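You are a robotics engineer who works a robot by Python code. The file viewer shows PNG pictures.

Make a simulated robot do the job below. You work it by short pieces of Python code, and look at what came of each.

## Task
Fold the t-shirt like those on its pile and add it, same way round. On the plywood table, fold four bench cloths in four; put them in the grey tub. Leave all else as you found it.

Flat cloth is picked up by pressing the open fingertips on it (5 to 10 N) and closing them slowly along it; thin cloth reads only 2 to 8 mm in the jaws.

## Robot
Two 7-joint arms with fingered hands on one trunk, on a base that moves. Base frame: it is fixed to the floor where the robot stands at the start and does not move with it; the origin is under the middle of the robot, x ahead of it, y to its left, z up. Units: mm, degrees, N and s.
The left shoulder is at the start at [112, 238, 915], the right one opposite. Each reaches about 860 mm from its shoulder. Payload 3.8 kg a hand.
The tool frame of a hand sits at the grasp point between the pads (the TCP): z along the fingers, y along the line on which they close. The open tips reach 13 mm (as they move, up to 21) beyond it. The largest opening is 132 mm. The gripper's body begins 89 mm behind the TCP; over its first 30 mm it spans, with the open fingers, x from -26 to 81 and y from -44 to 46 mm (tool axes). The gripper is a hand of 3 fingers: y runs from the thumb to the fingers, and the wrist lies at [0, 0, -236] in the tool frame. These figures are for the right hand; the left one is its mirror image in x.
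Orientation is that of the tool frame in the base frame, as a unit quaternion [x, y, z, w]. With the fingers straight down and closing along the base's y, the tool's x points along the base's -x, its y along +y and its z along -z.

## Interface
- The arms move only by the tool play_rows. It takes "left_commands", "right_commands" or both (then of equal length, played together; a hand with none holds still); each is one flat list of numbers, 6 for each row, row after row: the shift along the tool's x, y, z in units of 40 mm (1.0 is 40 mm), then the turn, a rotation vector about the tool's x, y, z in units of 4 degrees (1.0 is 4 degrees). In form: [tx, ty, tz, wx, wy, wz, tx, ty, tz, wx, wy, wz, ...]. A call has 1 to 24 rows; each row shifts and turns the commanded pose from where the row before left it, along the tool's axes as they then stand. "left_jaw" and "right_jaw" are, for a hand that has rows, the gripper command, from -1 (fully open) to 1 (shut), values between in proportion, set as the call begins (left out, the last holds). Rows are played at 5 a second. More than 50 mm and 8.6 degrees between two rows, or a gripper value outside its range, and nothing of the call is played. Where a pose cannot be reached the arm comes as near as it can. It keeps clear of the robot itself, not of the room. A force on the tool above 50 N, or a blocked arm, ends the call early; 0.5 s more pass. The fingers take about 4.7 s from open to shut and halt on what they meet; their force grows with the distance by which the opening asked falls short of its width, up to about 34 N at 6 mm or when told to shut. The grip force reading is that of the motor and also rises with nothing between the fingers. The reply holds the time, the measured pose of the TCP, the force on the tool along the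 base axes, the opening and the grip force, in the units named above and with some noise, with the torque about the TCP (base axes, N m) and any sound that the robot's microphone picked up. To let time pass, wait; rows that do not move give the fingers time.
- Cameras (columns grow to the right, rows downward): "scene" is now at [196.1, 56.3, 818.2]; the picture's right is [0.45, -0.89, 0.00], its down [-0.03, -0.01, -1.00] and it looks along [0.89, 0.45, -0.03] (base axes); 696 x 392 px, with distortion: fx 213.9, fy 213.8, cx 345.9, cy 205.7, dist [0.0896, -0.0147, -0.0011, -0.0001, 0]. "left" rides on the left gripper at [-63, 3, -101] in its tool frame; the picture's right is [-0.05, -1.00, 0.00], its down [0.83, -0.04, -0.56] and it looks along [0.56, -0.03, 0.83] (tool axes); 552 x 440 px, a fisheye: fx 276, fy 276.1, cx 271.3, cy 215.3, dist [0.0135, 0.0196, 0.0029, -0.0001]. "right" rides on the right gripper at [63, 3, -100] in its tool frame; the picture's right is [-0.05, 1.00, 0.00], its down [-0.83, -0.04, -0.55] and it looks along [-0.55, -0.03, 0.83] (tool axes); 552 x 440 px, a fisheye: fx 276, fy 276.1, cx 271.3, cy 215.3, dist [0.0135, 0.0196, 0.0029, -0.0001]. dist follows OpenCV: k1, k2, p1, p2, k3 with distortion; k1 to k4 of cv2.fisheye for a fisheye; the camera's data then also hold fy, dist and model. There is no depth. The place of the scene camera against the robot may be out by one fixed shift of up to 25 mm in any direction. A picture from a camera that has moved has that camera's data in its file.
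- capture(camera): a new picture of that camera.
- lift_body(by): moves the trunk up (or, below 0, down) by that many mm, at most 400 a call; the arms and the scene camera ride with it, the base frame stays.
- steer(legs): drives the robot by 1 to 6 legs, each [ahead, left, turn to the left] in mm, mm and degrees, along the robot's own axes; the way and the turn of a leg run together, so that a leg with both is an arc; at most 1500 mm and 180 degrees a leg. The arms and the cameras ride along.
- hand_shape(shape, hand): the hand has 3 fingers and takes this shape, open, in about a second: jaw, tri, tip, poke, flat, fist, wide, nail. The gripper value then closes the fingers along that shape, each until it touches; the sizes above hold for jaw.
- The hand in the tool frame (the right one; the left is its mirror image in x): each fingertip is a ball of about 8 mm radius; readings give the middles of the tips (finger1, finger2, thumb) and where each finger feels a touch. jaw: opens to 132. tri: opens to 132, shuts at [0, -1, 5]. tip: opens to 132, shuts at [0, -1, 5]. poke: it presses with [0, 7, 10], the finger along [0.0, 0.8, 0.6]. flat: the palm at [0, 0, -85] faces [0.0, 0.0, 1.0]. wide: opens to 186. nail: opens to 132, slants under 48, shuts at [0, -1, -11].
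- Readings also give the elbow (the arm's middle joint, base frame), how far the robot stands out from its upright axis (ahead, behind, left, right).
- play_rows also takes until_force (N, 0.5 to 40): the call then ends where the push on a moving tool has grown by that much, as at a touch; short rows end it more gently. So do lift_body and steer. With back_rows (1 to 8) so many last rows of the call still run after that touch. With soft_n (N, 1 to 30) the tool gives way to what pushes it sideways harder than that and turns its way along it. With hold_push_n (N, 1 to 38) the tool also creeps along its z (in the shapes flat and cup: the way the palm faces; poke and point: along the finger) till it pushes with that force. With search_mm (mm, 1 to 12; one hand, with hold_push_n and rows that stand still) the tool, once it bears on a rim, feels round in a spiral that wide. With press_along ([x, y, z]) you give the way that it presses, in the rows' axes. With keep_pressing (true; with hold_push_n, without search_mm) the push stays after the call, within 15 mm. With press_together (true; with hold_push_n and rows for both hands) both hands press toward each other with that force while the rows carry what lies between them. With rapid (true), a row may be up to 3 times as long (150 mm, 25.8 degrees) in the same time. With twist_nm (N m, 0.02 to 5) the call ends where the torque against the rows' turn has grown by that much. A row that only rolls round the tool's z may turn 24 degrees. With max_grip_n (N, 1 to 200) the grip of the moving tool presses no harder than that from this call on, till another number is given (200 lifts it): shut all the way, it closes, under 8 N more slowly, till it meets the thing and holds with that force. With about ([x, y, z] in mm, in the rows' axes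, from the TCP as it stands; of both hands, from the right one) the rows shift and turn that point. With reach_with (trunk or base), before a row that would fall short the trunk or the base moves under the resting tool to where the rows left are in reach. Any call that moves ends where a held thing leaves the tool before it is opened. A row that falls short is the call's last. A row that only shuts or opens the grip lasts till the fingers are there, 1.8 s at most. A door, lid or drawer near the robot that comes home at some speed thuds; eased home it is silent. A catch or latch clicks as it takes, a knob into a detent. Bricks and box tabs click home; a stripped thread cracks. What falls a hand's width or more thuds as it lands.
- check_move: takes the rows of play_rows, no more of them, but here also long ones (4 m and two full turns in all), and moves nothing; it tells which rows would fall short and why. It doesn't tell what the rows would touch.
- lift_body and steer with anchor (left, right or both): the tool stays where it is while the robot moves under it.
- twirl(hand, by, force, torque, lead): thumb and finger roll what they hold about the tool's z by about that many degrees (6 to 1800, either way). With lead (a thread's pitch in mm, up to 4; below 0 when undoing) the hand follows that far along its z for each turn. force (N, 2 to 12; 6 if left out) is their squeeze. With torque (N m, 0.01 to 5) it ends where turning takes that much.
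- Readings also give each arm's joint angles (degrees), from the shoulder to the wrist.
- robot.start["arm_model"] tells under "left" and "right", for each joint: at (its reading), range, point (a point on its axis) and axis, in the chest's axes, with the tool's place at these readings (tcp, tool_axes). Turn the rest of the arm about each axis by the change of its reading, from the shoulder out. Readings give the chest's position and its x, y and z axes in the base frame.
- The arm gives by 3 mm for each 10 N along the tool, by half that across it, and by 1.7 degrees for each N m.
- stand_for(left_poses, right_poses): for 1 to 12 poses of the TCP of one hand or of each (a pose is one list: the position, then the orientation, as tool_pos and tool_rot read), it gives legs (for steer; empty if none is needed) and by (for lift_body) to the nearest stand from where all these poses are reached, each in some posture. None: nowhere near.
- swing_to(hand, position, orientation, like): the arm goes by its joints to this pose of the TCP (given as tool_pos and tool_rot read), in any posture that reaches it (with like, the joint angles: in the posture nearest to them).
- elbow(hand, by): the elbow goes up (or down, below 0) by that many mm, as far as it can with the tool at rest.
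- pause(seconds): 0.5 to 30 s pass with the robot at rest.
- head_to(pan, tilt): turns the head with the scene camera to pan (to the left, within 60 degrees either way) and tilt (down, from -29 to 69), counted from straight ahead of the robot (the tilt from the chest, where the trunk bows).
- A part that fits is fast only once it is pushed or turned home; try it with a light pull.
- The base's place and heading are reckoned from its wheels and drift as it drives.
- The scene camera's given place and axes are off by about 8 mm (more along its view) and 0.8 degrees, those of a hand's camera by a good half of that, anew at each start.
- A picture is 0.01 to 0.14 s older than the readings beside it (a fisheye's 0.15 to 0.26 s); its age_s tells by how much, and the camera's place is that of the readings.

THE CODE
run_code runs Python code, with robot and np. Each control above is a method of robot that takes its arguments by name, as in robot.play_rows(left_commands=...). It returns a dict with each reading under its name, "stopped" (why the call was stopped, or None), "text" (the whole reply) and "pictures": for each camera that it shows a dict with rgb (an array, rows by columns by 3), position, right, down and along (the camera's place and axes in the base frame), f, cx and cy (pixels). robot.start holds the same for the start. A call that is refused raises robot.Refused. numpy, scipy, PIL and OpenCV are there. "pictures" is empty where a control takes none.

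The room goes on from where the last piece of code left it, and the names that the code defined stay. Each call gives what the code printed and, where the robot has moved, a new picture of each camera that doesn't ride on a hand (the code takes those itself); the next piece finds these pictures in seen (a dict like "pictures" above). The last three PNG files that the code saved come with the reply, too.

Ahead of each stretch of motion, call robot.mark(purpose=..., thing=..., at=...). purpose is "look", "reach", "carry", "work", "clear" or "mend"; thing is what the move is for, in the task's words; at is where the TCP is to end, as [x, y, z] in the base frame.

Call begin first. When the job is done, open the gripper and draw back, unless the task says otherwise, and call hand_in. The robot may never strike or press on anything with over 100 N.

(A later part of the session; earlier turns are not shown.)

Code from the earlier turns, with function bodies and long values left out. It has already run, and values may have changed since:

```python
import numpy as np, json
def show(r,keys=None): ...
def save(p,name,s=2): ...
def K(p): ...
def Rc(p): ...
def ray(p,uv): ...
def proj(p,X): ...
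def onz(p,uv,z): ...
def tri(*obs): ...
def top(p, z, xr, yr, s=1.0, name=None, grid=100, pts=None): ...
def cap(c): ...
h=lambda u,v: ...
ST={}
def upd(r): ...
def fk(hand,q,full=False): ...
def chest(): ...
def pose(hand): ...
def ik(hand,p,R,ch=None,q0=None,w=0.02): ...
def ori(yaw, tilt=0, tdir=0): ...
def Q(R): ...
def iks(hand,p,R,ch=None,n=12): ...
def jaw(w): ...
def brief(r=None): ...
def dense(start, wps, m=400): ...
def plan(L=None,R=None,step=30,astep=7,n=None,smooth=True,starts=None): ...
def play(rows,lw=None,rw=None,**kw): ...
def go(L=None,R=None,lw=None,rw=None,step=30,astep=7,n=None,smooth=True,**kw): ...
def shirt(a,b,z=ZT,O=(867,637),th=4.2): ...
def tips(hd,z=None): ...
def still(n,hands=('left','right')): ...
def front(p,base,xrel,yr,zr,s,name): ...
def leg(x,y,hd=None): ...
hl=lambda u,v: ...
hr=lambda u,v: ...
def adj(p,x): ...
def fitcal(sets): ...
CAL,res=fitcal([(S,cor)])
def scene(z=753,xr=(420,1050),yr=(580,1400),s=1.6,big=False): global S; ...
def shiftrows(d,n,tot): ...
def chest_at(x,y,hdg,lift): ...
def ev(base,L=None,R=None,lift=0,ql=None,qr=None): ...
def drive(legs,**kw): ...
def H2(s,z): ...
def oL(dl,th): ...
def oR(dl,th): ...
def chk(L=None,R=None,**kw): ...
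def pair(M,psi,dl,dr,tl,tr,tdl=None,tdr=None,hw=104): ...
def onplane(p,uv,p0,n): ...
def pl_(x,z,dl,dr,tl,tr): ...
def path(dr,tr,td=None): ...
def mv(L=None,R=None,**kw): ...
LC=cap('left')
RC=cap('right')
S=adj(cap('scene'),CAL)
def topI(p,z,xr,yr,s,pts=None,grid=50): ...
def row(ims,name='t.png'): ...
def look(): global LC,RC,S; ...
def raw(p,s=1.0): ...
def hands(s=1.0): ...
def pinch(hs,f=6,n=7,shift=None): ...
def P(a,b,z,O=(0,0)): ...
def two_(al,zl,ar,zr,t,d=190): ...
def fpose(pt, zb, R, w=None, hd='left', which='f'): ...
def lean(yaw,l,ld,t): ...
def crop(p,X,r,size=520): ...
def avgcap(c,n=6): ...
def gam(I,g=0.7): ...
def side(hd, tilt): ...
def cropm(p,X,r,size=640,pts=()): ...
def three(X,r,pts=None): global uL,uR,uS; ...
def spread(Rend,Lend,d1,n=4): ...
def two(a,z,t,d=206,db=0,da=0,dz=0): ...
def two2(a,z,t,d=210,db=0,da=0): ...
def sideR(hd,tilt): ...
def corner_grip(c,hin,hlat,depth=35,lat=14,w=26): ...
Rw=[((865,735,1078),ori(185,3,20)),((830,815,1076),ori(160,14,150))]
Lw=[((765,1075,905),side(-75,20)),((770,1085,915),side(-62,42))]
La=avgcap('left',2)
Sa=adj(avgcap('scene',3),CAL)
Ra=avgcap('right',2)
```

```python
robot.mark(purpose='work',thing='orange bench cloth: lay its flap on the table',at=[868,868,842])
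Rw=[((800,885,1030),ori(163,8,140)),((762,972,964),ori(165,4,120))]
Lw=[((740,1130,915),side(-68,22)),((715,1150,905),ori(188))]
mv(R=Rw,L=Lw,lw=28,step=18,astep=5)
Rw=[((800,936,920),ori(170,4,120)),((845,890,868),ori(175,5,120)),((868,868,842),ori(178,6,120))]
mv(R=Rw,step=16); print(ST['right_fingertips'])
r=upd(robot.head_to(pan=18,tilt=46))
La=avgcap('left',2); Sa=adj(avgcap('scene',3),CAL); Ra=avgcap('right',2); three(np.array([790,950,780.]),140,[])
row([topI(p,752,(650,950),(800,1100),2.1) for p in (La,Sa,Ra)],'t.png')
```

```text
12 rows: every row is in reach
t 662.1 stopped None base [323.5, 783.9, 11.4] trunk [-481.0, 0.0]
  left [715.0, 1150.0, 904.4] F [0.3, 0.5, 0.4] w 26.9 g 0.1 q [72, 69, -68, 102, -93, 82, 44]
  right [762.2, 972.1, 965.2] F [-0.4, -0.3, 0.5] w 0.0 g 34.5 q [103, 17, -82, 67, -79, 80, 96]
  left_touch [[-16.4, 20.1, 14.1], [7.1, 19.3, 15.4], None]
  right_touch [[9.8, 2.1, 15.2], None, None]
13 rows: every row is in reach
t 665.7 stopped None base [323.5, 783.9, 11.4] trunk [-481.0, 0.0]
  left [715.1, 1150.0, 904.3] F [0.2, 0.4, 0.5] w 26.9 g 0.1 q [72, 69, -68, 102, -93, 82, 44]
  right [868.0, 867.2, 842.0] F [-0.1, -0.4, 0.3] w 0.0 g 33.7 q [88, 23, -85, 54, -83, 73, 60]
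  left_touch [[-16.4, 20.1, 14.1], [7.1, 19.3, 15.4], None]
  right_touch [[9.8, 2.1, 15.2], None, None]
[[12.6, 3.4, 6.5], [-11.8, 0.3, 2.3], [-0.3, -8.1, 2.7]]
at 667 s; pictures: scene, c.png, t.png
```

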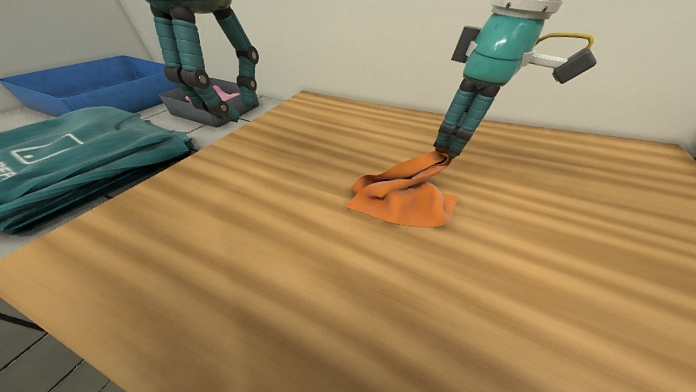

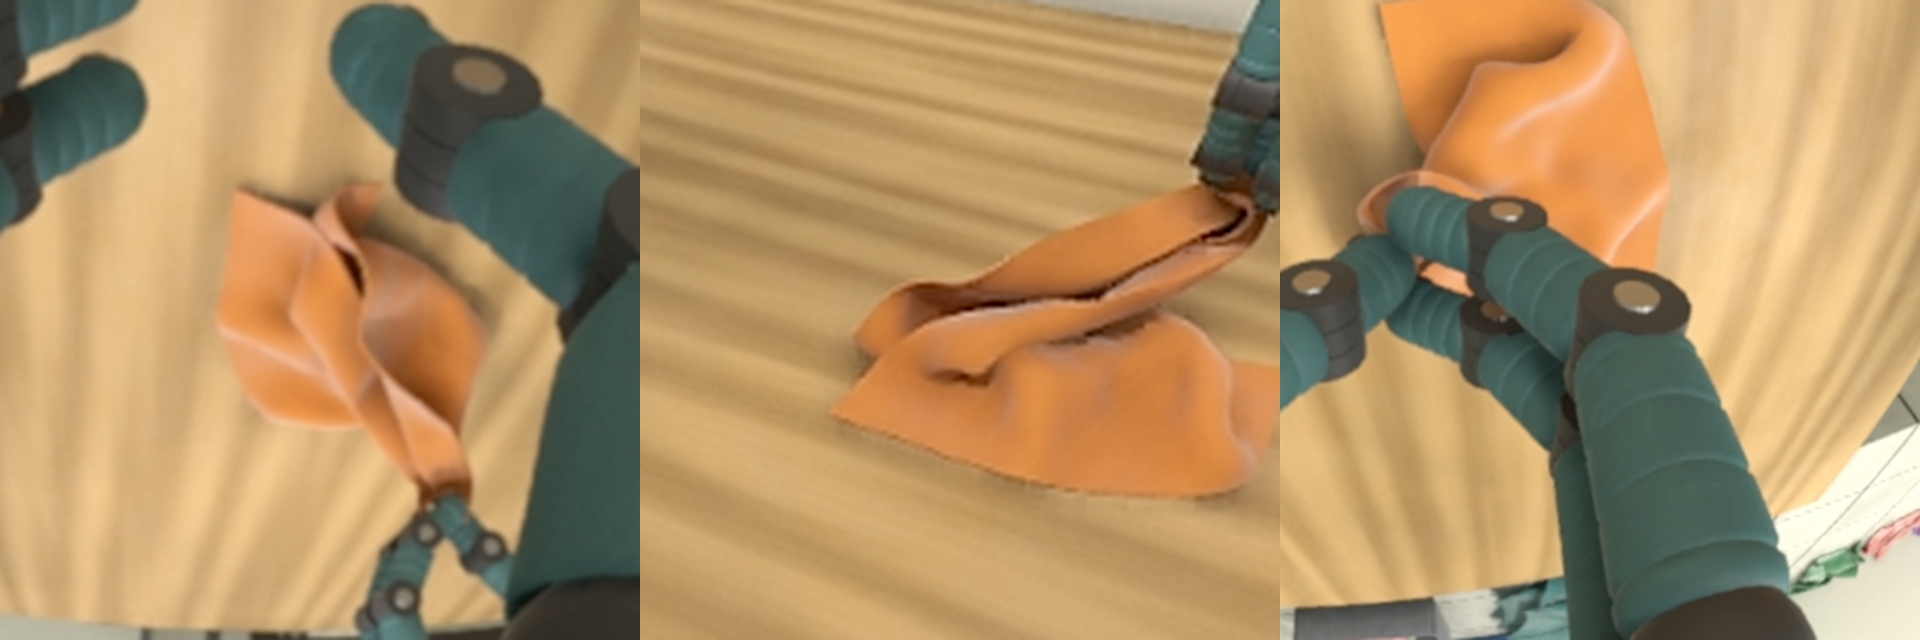

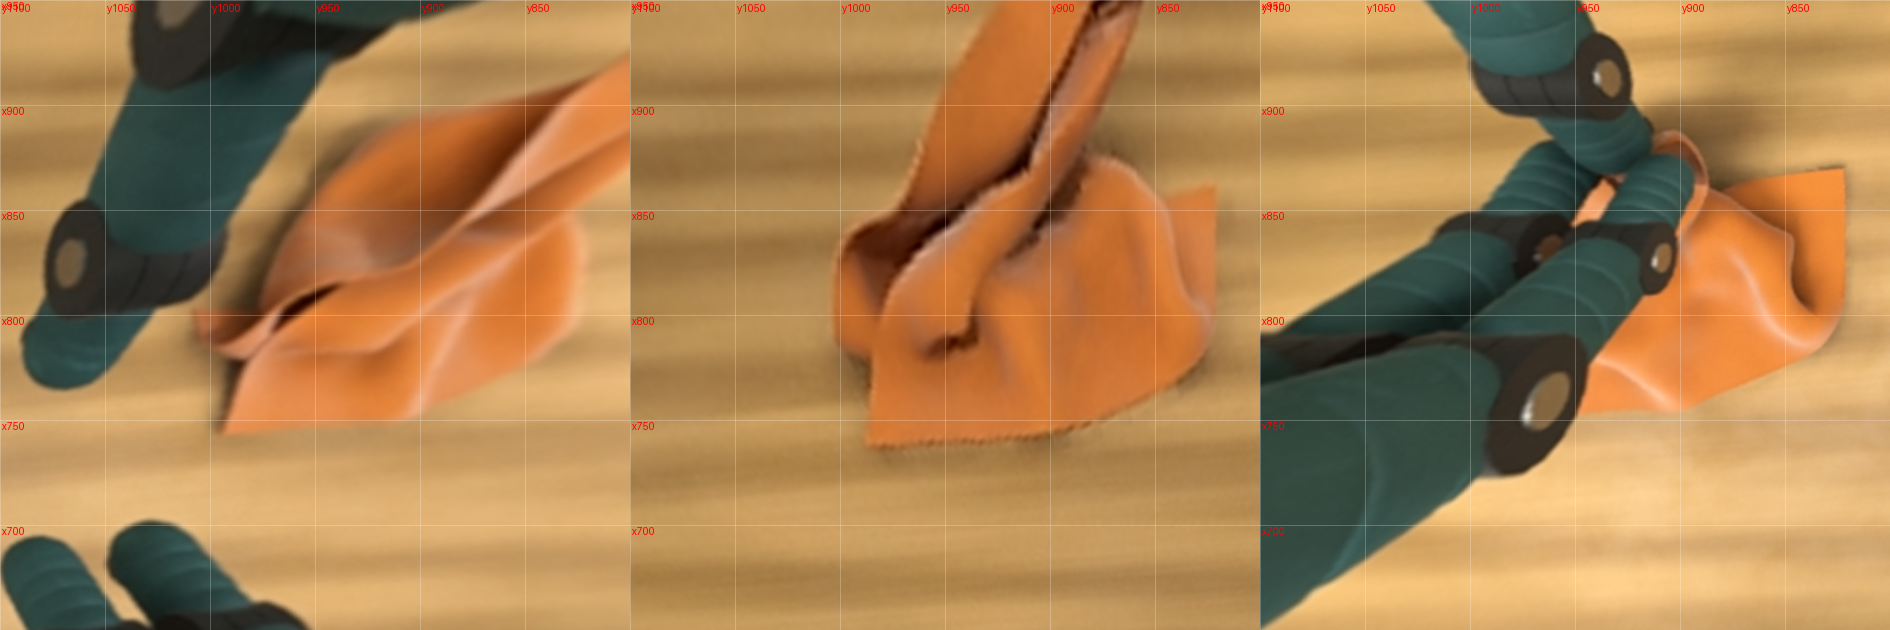

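```python
robot.mark(purpose='clear',thing='orange bench cloth: lay the held tip aside',at=[915,915,795])
mv(R=[((895,892,825),ori(184,12,40)),((918,918,795),ori(190,18,25))],L=[((728,1095,880),ori(186)),((745,1030,850),ori(184))],step=20)
play(still(4,('right',)),rw=28)
robot.mark(purpose='reach',thing='orange bench cloth, two neighbouring corners',at=[848,838,764])
mv(R=[((905,905,840),ori(205,14,25)),((870,860,850),ori(245,5,25)),((850,835,815),ori(272))],L=[((750,1005,840),ori(183)),((754,985,828),ori(182)),((756,974,812),ori(182))],lw=28,step=22)
La=avgcap('left',2); Sa=adj(avgcap('scene',3),CAL); Ra=avgcap('right',2); three(np.array([800,920,770.]),140,[])
row([topI(La,750,(690,840),(910,1060),4.1,pts=tips('left'),grid=25),topI(Ra,750,(770,920),(770,920),4.1,pts=tips('right'),grid=25)],'t.png')
print(np.round(tips('left')),np.round(tips('right')))
```

```text
7 rows: every row is in reach
t 669.2 stopped None base [323.5, 783.9, 11.4] trunk [-481.0, 0.0]
  left [744.6, 1029.6, 850.3] F [0.1, 0.5, 0.5] w 26.9 g 0.1 q [75, 50, -73, 96, -100, 81, 54]
  right [917.5, 918.1, 795.1] F [-0.4, -0.5, 0.0] w 0.0 g 34.2 q [87, 14, -91, 47, -98, 55, 57]
  left_touch [[-16.4, 20.1, 14.1], [7.1, 19.3, 15.4], None]
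  right_touch [[9.8, 2.1, 15.2], None, None]
12 rows: every row is in reach
t 673.8 stopped None base [323.5, 783.9, 11.4] trunk [-481.0, 0.0]
  left [756.1, 974.3, 812.0] F [0.3, 0.6, 0.6] w 26.9 g 0.1 q [74, 40, -76, 90, -104, 79, 56]
  right [849.8, 834.7, 814.8] F [-0.1, 0.0, 0.6] w 28.4 g 0.0 q [87, 27, -90, 66, -88, 70, -25]
  left_touch [[-16.4, 20.1, 14.1], [7.1, 19.3, 15.4], None]
  right_touch [[9.8, 2.1, 15.2], None, None]
[[734. 986. 806.]
 [734. 962. 805.]
 [780. 975. 808.]] [[862. 813. 810.]
 [839. 813. 810.]
 [849. 858. 811.]]
at 674 s; pictures: scene, c.png, t.png
```

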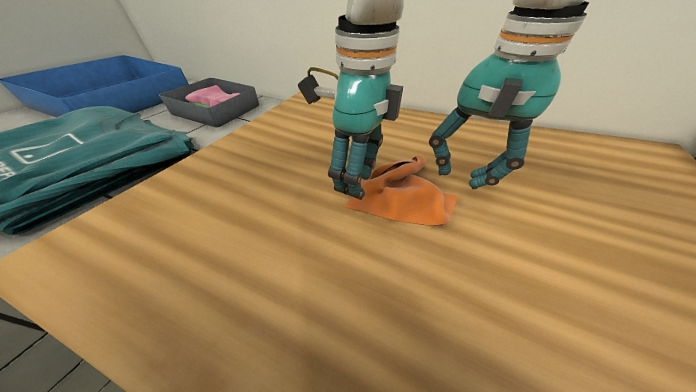

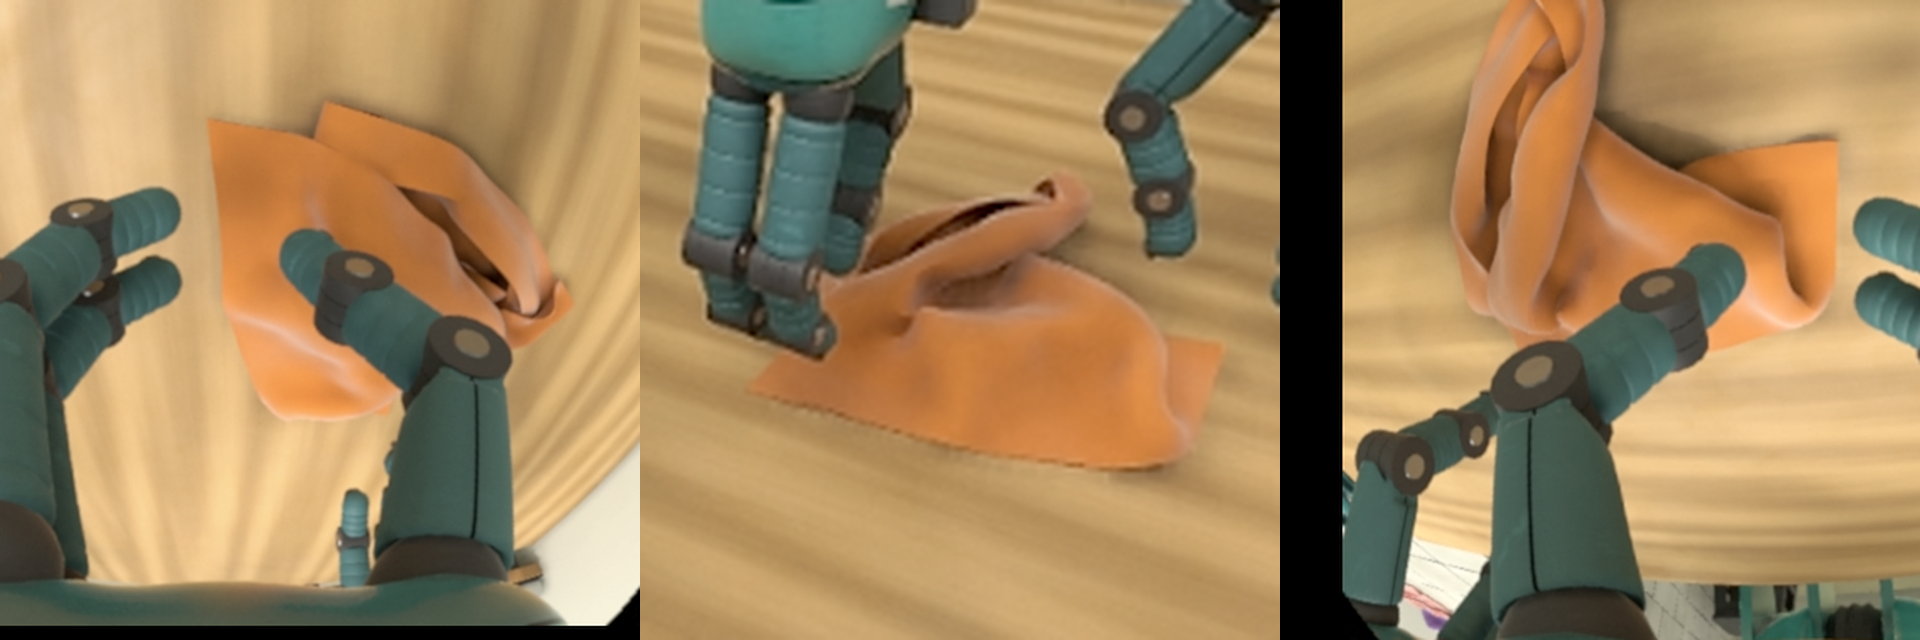

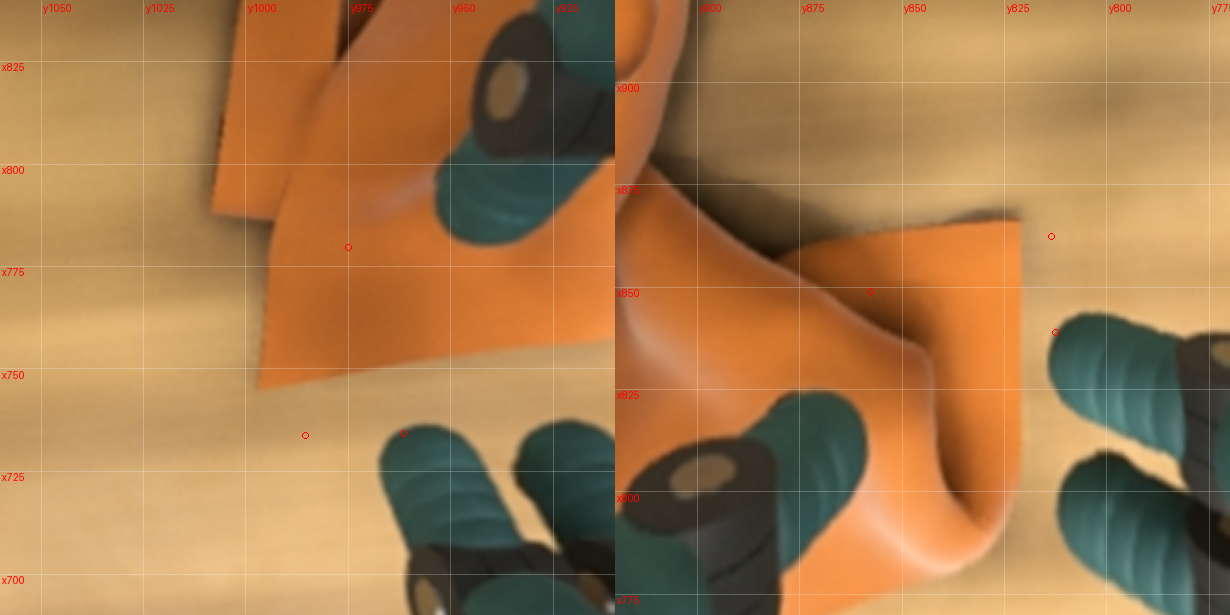

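```python
mv(L=[((762,978,805),ori(140)),((767.5,979,786),ori(95))],step=14,astep=7)
La=avgcap('left',2); row([raw(La,1.4),topI(La,750,(690,840),(910,1060),4.1,pts=tips('left'),grid=25)],'t.png'); print(np.round(tips('left')))
```

```text
13 rows: every row is in reach
t 676.8 stopped None base [323.5, 783.9, 11.4] trunk [-481.0, 0.0]
  left [767.1, 979.2, 785.4] F [0.1, 0.6, 0.5] w 26.9 g 0.0 q [76, 38, -82, 84, -101, 73, -34]
  right [850.0, 834.8, 814.8] F [-0.1, -0.3, 0.5] w 28.4 g 0.1 q [87, 27, -90, 66, -88, 70, -25]
  left_touch [[-16.4, 20.1, 14.1], [7.1, 19.3, 15.4], None]
  right_touch [[9.8, 2.1, 15.2], None, None]
[[ 777. 1002.  780.]
 [ 753. 1000.  779.]
 [ 769.  956.  781.]]
at 677 s; pictures: scene, t.png
```

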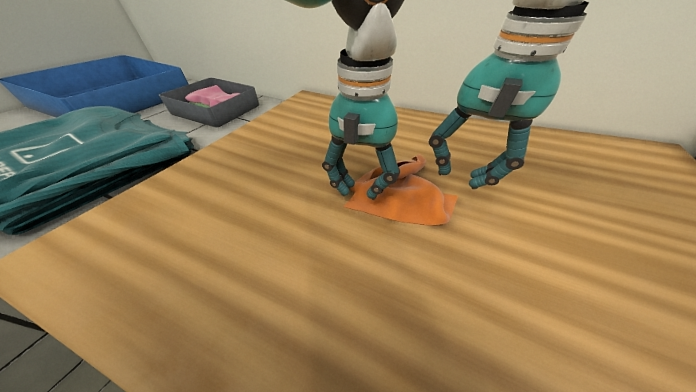

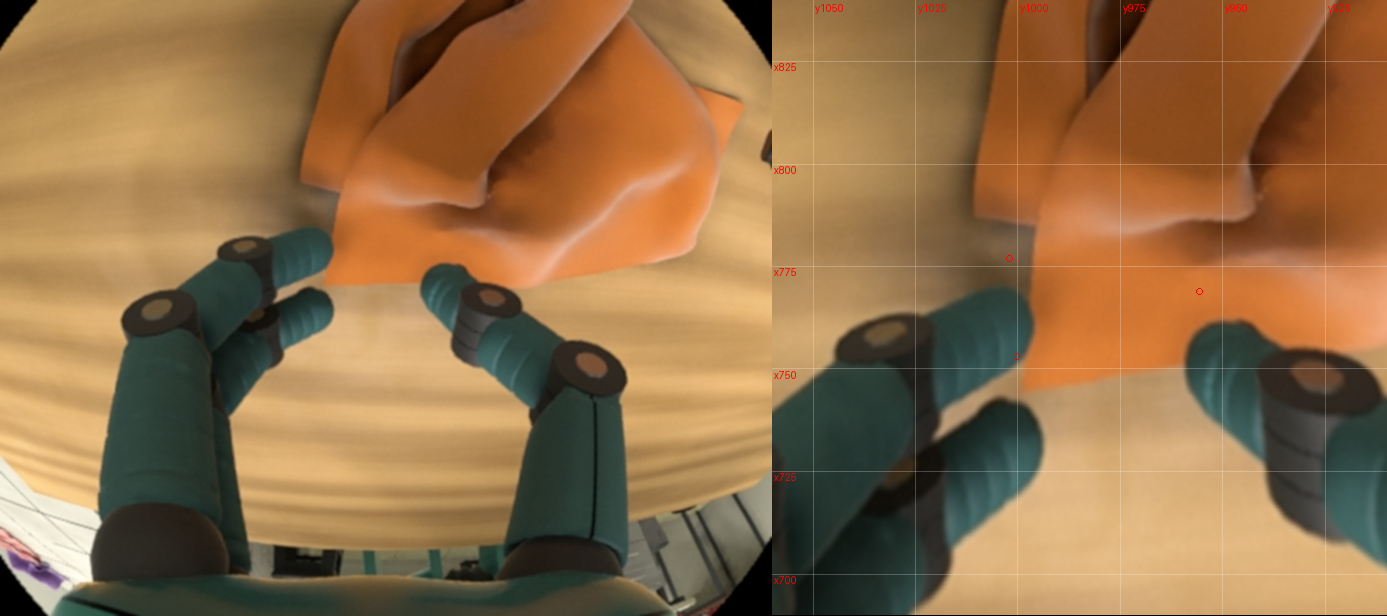

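```python
go(L=[((765.5,979.5,767),ori(94))],step=10); brief()
robot.mark(purpose='work',thing='orange bench cloth: pinch the left corner',at=[765,979,764])
pinch(('left',),f=6); print(ST['left_fingertips'])
mv(L=[((758,986,785),ori(95)),((735,1008,810),ori(100))],step=14); print(ST['left_fingertips'])
La=avgcap('left',2); Sa=adj(avgcap('scene',3),CAL); Ra=avgcap('right',2); three(np.array([790,930,770.]),140,[])
row([raw(La,1.4),topI(Ra,750,(750,920),(770,940),3.6,pts=tips('right'),grid=25)],'t.png')
```

```text
t 677.7 stopped None base [323.5, 783.9, 11.4] trunk [-481.0, 0.0]
  left [766.0, 978.8, 767.1] F [0.2, 0.4, 0.7] w 26.9 g 0.0 q [75, 37, -83, 82, -102, 71, -35]
  right [849.9, 834.8, 814.8] F [-0.1, -0.3, 0.4] w 28.4 g 0.0 q [87, 27, -90, 66, -88, 70, -25]
  left_touch [[-16.4, 20.1, 14.1], [7.1, 19.3, 15.4], None]
  right_touch [[9.8, 2.1, 15.2], None, None]
touch [('left', 762.8, 8.0)]
t 682.0 stopped None base [323.5, 783.9, 11.4] trunk [-481.0, 0.0]
  left [766.5, 978.9, 762.4] F [0.7, 0.7, 6.4] w 0.0 g 34.2 q [74, 37, -83, 82, -103, 71, -35]
  right [849.7, 834.7, 814.7] F [-0.4, -0.3, 0.7] w 28.4 g 0.1 q [87, 27, -90, 66, -88, 70, -25]
  left_touch [[-10.7, 21.9, 15.0], [11.8, 21.0, 15.1], None]
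  right_touch [[9.8, 2.1, 15.2], None, None]
[[-12.2, 4.2, 5.3], [12.2, 1.4, 4.2], [-0.2, -3.3, 3.9]]
5 rows: every row is in reach
t 683.5 stopped None base [323.5, 783.9, 11.4] trunk [-481.0, 0.0]
  left [735.1, 1008.4, 808.2] F [0.2, 0.8, 0.6] w 0.0 g 34.7 q [76, 47, -81, 96, -102, 74, -26]
  right [850.2, 834.7, 814.7] F [-0.3, -0.4, 0.6] w 28.4 g 0.0 q [87, 27, -90, 65, -88, 70, -25]
  left_touch [[-10.7, 21.9, 15.0], [11.8, 21.0, 15.1], None]
  right_touch [[9.8, 2.1, 15.2], None, None]
[[-12.2, 4.2, 5.3], [12.2, 0.6, 3.4], [-0.2, -3.3, 3.9]]
at 683 s; pictures: scene, c.png, t.png
```

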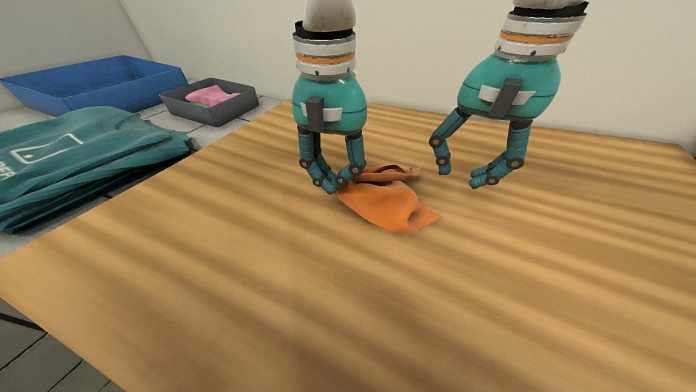

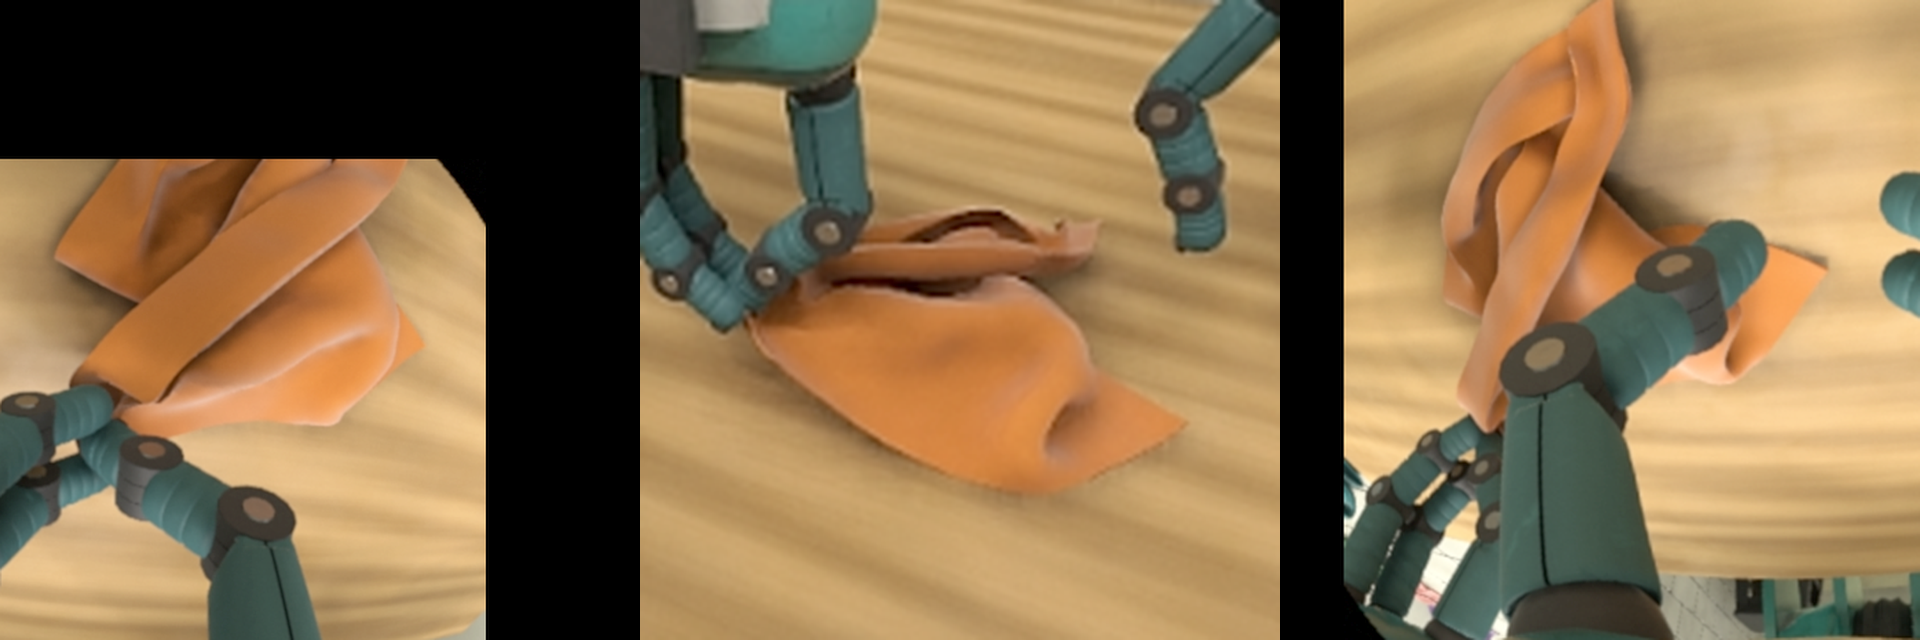

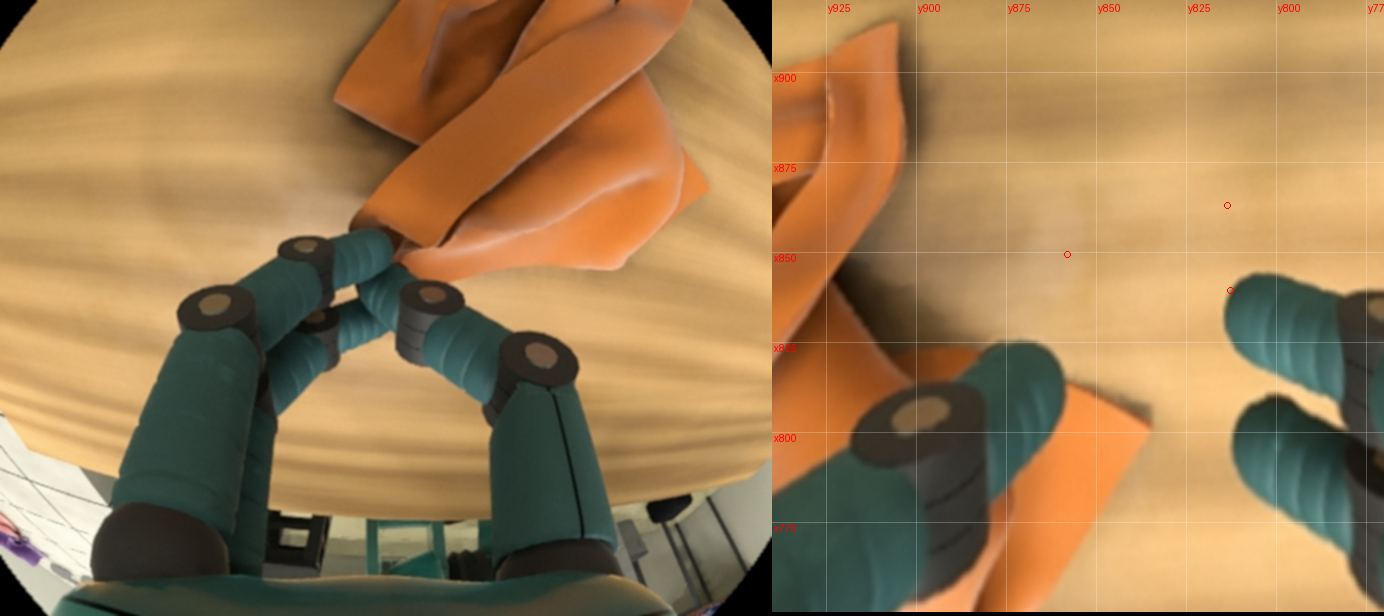

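```python
robot.mark(purpose='reach',thing='orange bench cloth, right corner',at=[795,855,764])
mv(R=[((802,838,808),ori(310))],step=14,astep=7)
La=avgcap('left',2); Sa=adj(avgcap('scene',3),CAL); Ra=avgcap('right',2); three(np.array([790,865,760.]),70,[])
row([topI(p,750,(720,870),(790,940),4.1,pts=tips('right'),grid=25) for p in (Sa,Ra)],'t.png')
```

```text
6 rows: every row is in reach
t 685.2 stopped None base [323.5, 783.9, 11.4] trunk [-481.0, 0.0]
  left [735.0, 1008.4, 808.3] F [0.1, 0.6, 0.3] w 0.0 g 34.3 q [76, 47, -81, 95, -102, 75, -26]
  right [802.8, 838.0, 808.1] F [-0.1, -0.4, 0.5] w 28.4 g 0.0 q [87, 30, -92, 78, -92, 68, -52]
  left_touch [[-10.7, 21.9, 15.0], [11.8, 21.0, 15.1], None]
  right_touch [[9.8, 2.1, 15.2], None, None]
at 685 s; pictures: scene, c.png, t.png
```

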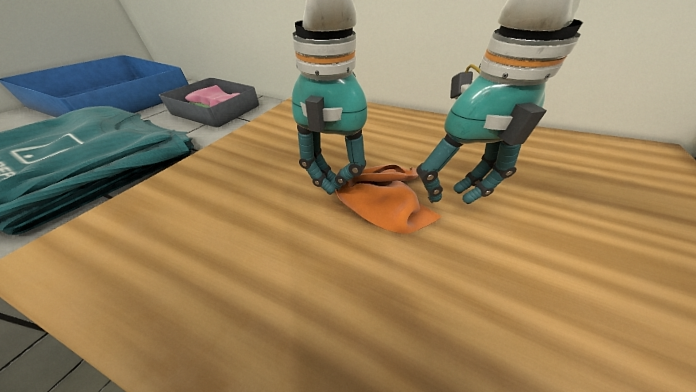

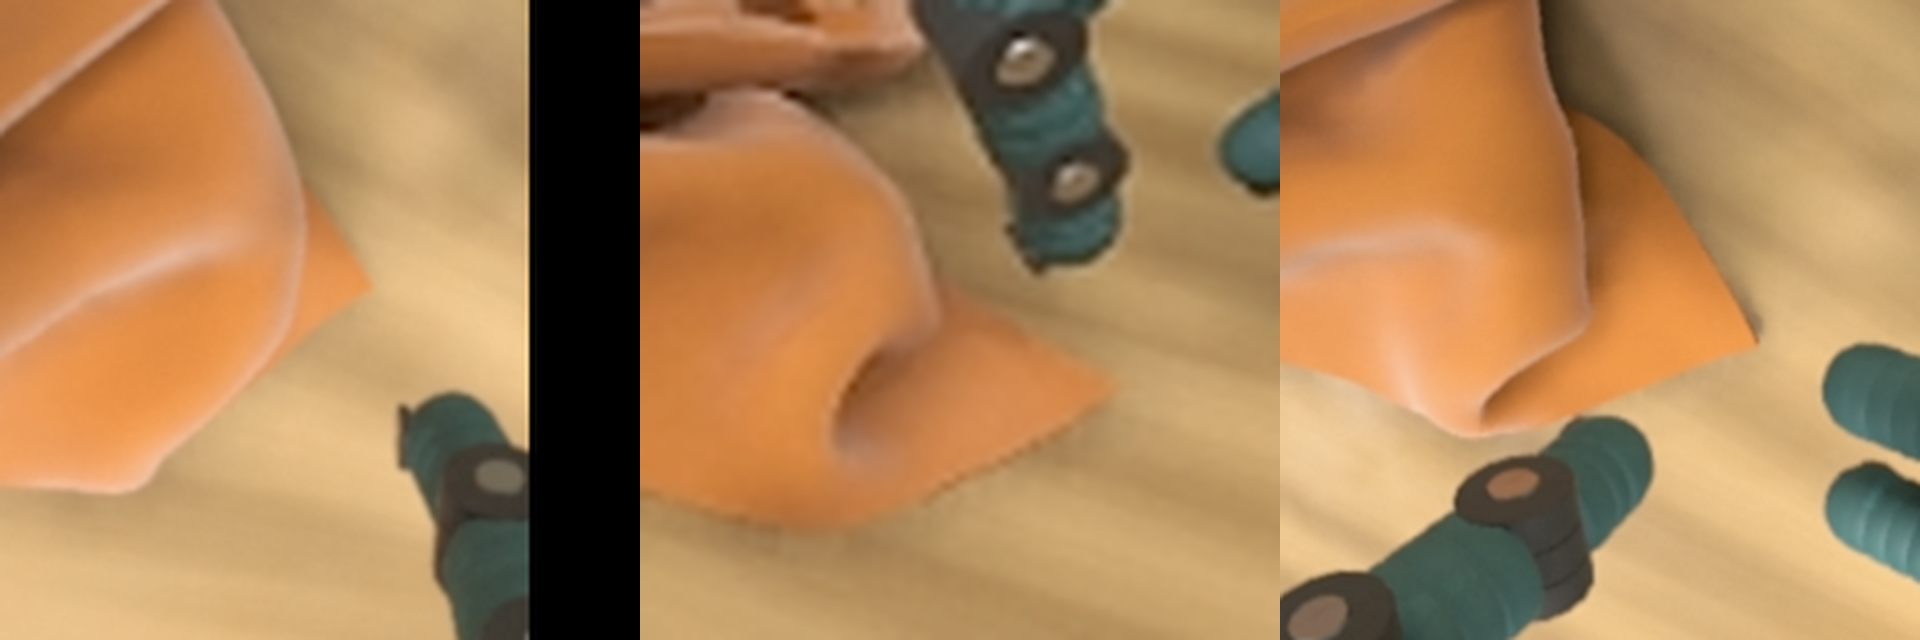

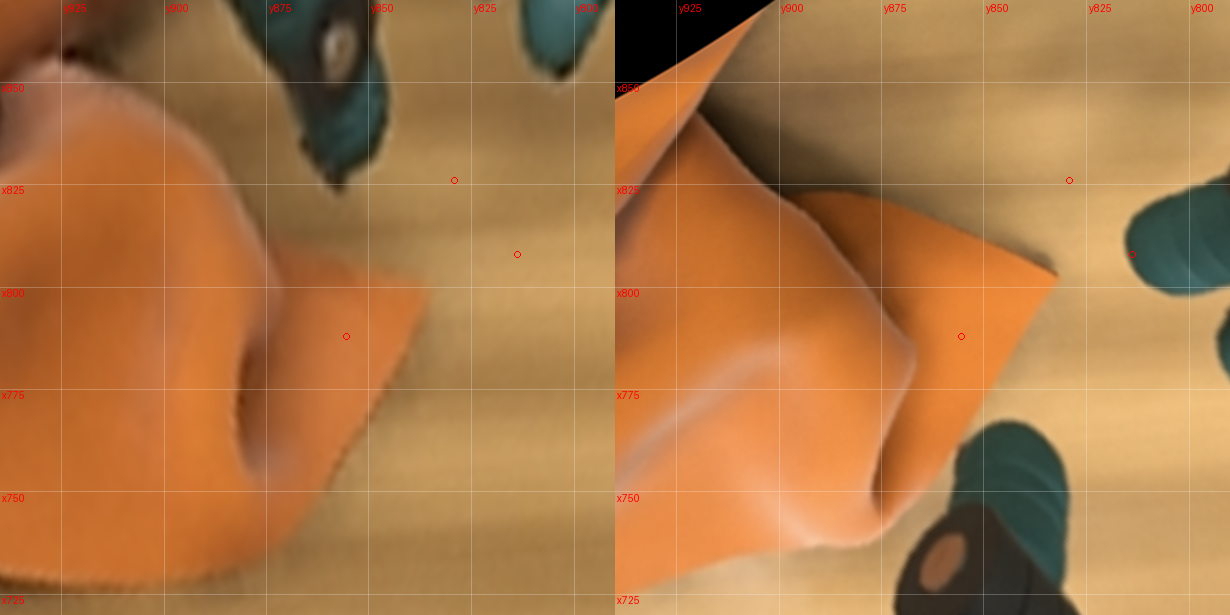

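```python
mv(R=[((796,846,795),ori(270)),((793,851,780),ori(239)),((794,854,767),ori(239))],rw=26,step=10,astep=7)
robot.mark(purpose='work',thing='orange bench cloth: pinch the right corner',at=[794,854,764])
Ra0=avgcap('right',1)
pinch(('right',),f=6); print(ST['right_fingertips'])
Ra=avgcap('right',2); Sa=adj(avgcap('scene',2),CAL); row([cropm(p,(794,854,765),55,600)[0] for p in (Ra0,Ra,Sa)],'c.png')
```

```text
12 rows: every row is in reach
t 688.1 stopped None base [323.5, 783.9, 11.4] trunk [-481.0, 0.0]
  left [735.0, 1008.5, 808.3] F [0.2, 0.7, 0.5] w 0.0 g 33.8 q [76, 47, -81, 95, -102, 75, -26]
  right [792.7, 854.1, 767.3] F [-0.2, -0.5, 0.8] w 25.2 g 0.0 q [83, 25, -92, 72, -95, 67, 19]
  left_touch [[-10.7, 21.9, 15.0], [11.8, 21.0, 15.1], None]
  right_touch [[9.8, 2.1, 15.2], None, None]
touch [('right', 762.5, 6.2)]
t 692.3 stopped None base [323.5, 783.9, 11.4] trunk [-481.0, 0.0]
  left [734.4, 1008.5, 807.9] F [0.1, 0.5, 0.7] w 0.0 g 33.9 q [76, 47, -81, 95, -102, 75, -26]
  right [793.3, 854.9, 762.8] F [0.4, -0.5, 6.5] w 0.0 g 34.1 q [83, 24, -92, 72, -95, 67, 18]
  left_touch [[-10.7, 21.9, 15.0], [11.8, 21.0, 15.1], None]
  right_touch [[9.8, 2.1, 15.2], None, None]
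[[12.6, 0.9, 4.1], [-12.8, 0.9, 4.9], [-0.2, -5.2, 3.3]]
at 692 s; pictures: scene, c.png
```

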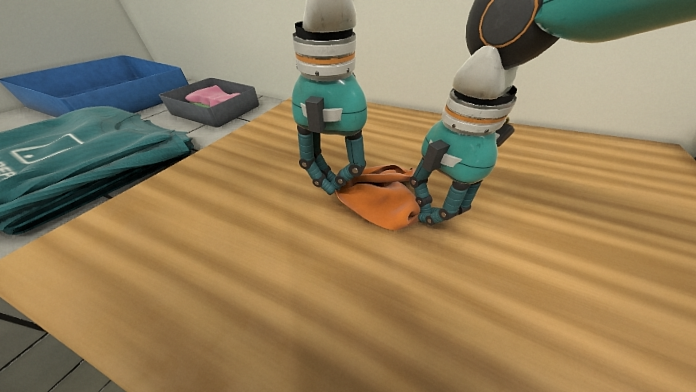

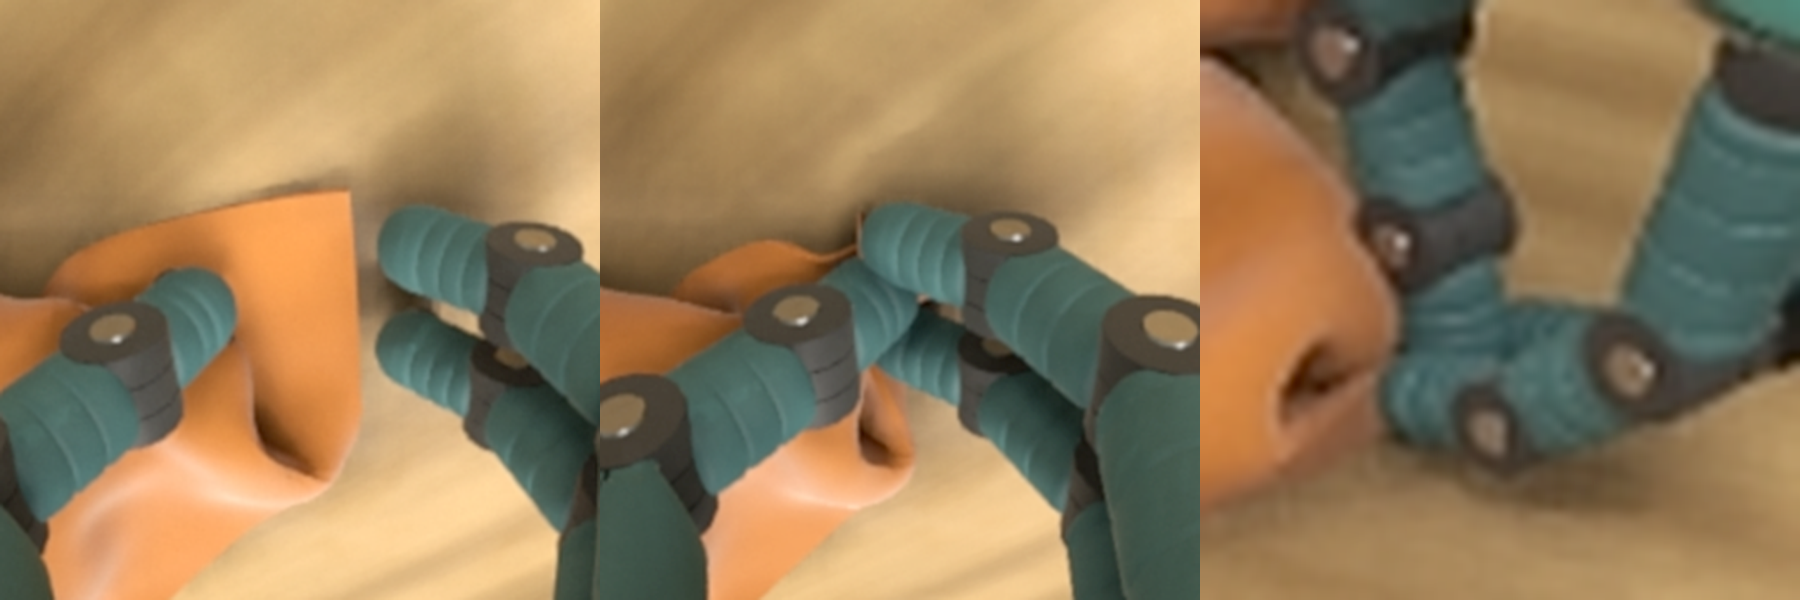

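```python
hd=11.0; n_=np.array([np.cos(np.radians(hd)),np.sin(np.radians(hd)),0]); e=np.array([-n_[1],n_[0],0]); mid=np.array([675,1005,0.])
def two3(a,z,t,d=195,db=0,da=0,yl=108):
    m=mid+a*n_+db*e; m[2]=z
    return (m+e*d/2+da*n_,ori(yl+hd-11,t,hd)),(m-e*d/2-da*n_,ori(180+hd,t,hd))
robot.mark(purpose='work',thing='orange bench cloth: spread it between both hands',at=[675,1005,1020])
mv(L=[((733,1015,830),ori(102)),((722,1040,890),ori(105,3,11))],R=[((788,855,800),ori(235)),((762,868,885),ori(212,3,11))],step=16,astep=5)
print(ST['left_fingertips'],ST['right_fingertips'])
W=[two3(25,960,7,185,db=-22),two3(0,1020,11,188)]
mv(L=[w[0] for w in W],R=[w[1] for w in W],step=18,astep=5)
r=upd(robot.head_to(pan=28,tilt=42))
look(); row([raw(S,1.5)],'s.png'); row([raw(LC,1.3),raw(RC,1.3)],'h.png')
```

```text
8 rows: every row is in reach
t 694.9 stopped None base [323.5, 783.9, 11.4] trunk [-481.0, 0.0]
  left [722.0, 1040.1, 890.1] F [0.1, 0.5, 0.4] w 0.0 g 34.1 q [80, 58, -76, 107, -97, 79, -20]
  right [761.8, 866.7, 882.8] F [-0.3, -0.1, 0.5] w 0.0 g 33.8 q [93, 32, -87, 91, -93, 75, 58]
  left_touch [[-10.7, 21.9, 15.0], [11.8, 21.0, 15.1], None]
  right_touch [[9.8, 2.1, 15.2], None, None]
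[[-12.2, 4.2, 5.3], [12.2, 0.6, 3.4], [-0.2, -3.3, 3.9]] [[12.1, 0.0, 4.3], [-12.8, 0.9, 4.9], [0.0, -5.0, 4.9]]
9 rows: every row is in reach
t 697.1 stopped None base [323.4, 783.9, 11.4] trunk [-481.0, 0.0]
  left [655.2, 1097.4, 1018.9] F [0.3, -0.1, 0.2] w 0.0 g 33.6 q [86, 82, -68, 129, -88, 82, -16]
  right [692.8, 912.5, 1019.4] F [-0.5, -0.1, 0.2] w 0.0 g 34.3 q [109, 30, -79, 103, -88, 84, 96]
  left_touch [[-10.7, 21.9, 15.0], [11.8, 21.0, 15.1], None]
  right_touch [[9.8, 2.1, 15.2], None, None]
at 700 s; pictures: scene, s.png, h.png
```

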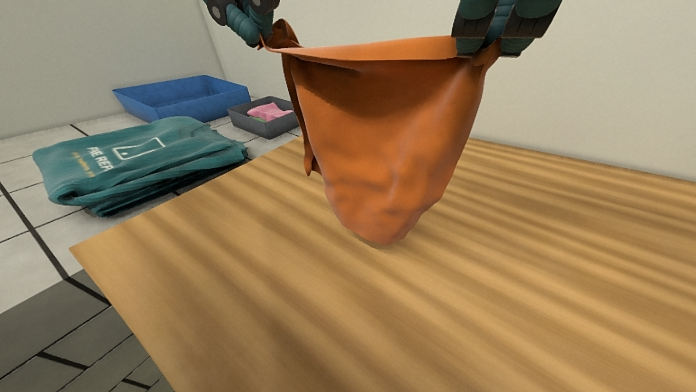

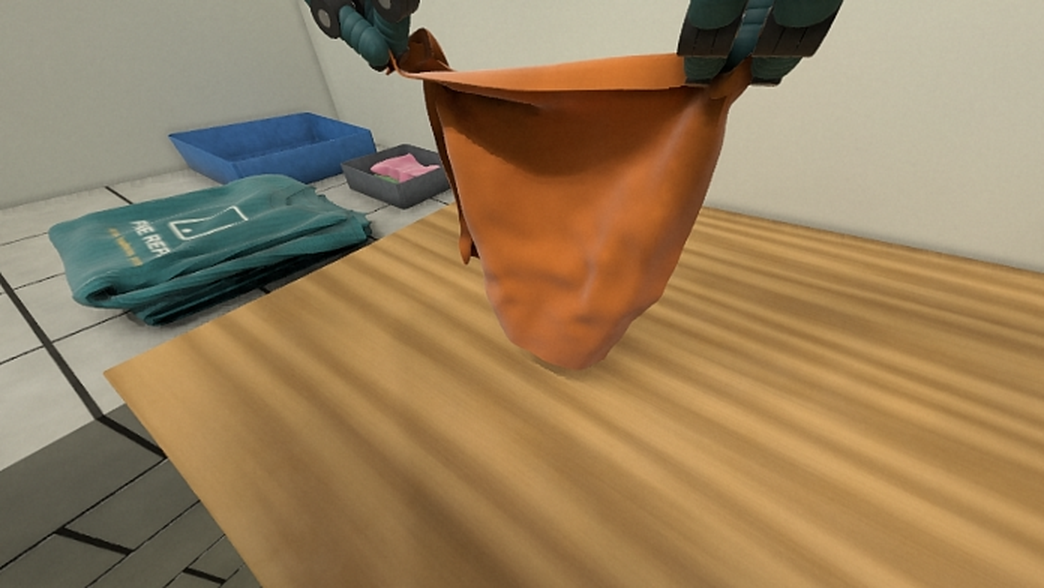

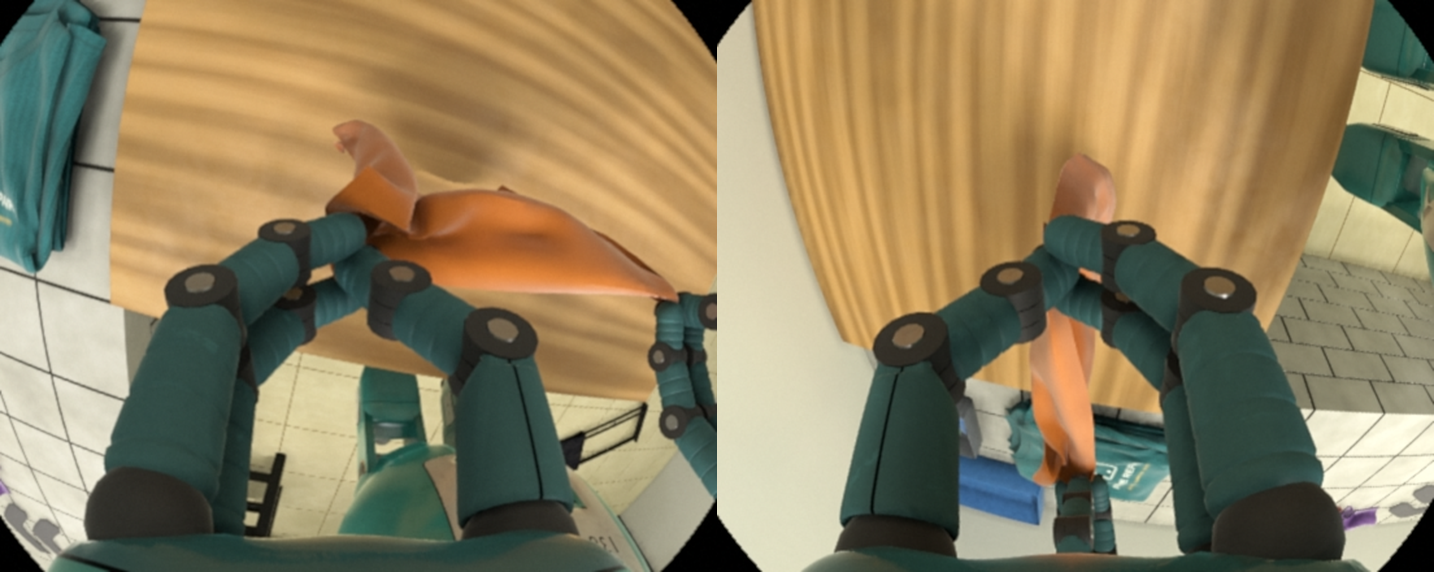

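```python
La=avgcap('left',4); Sa=adj(avgcap('scene',5),CAL); Ra=avgcap('right',4)
print('low',tri((Sa,(575/1.5,370/1.5)),(Ra,(1082/1.3-552,154/1.3))))
print('left strip',tri((Sa,(467/1.5,263/1.5)),(La,(340/1.3,150/1.3))))
a,uL=cropm(La,(680,1050,930),130,900); b_,uS=cropm(Sa,(690,1010,880),150,900); row([a,b_],'c.png')
row([cropm(Ra,(690,960,900),110,800)[0]],'t.png')
```

```text
low (array([732.7, 965.5, 710.5]), [array([3.1, 2.3]), array([-0.6,  4.4])])
left strip (array([ 690.2, 1107.9,  831.5]), [array([-4. ,  0.3]), array([ 5.4, -2.9])])
at 701 s; pictures: c.png, t.png
```

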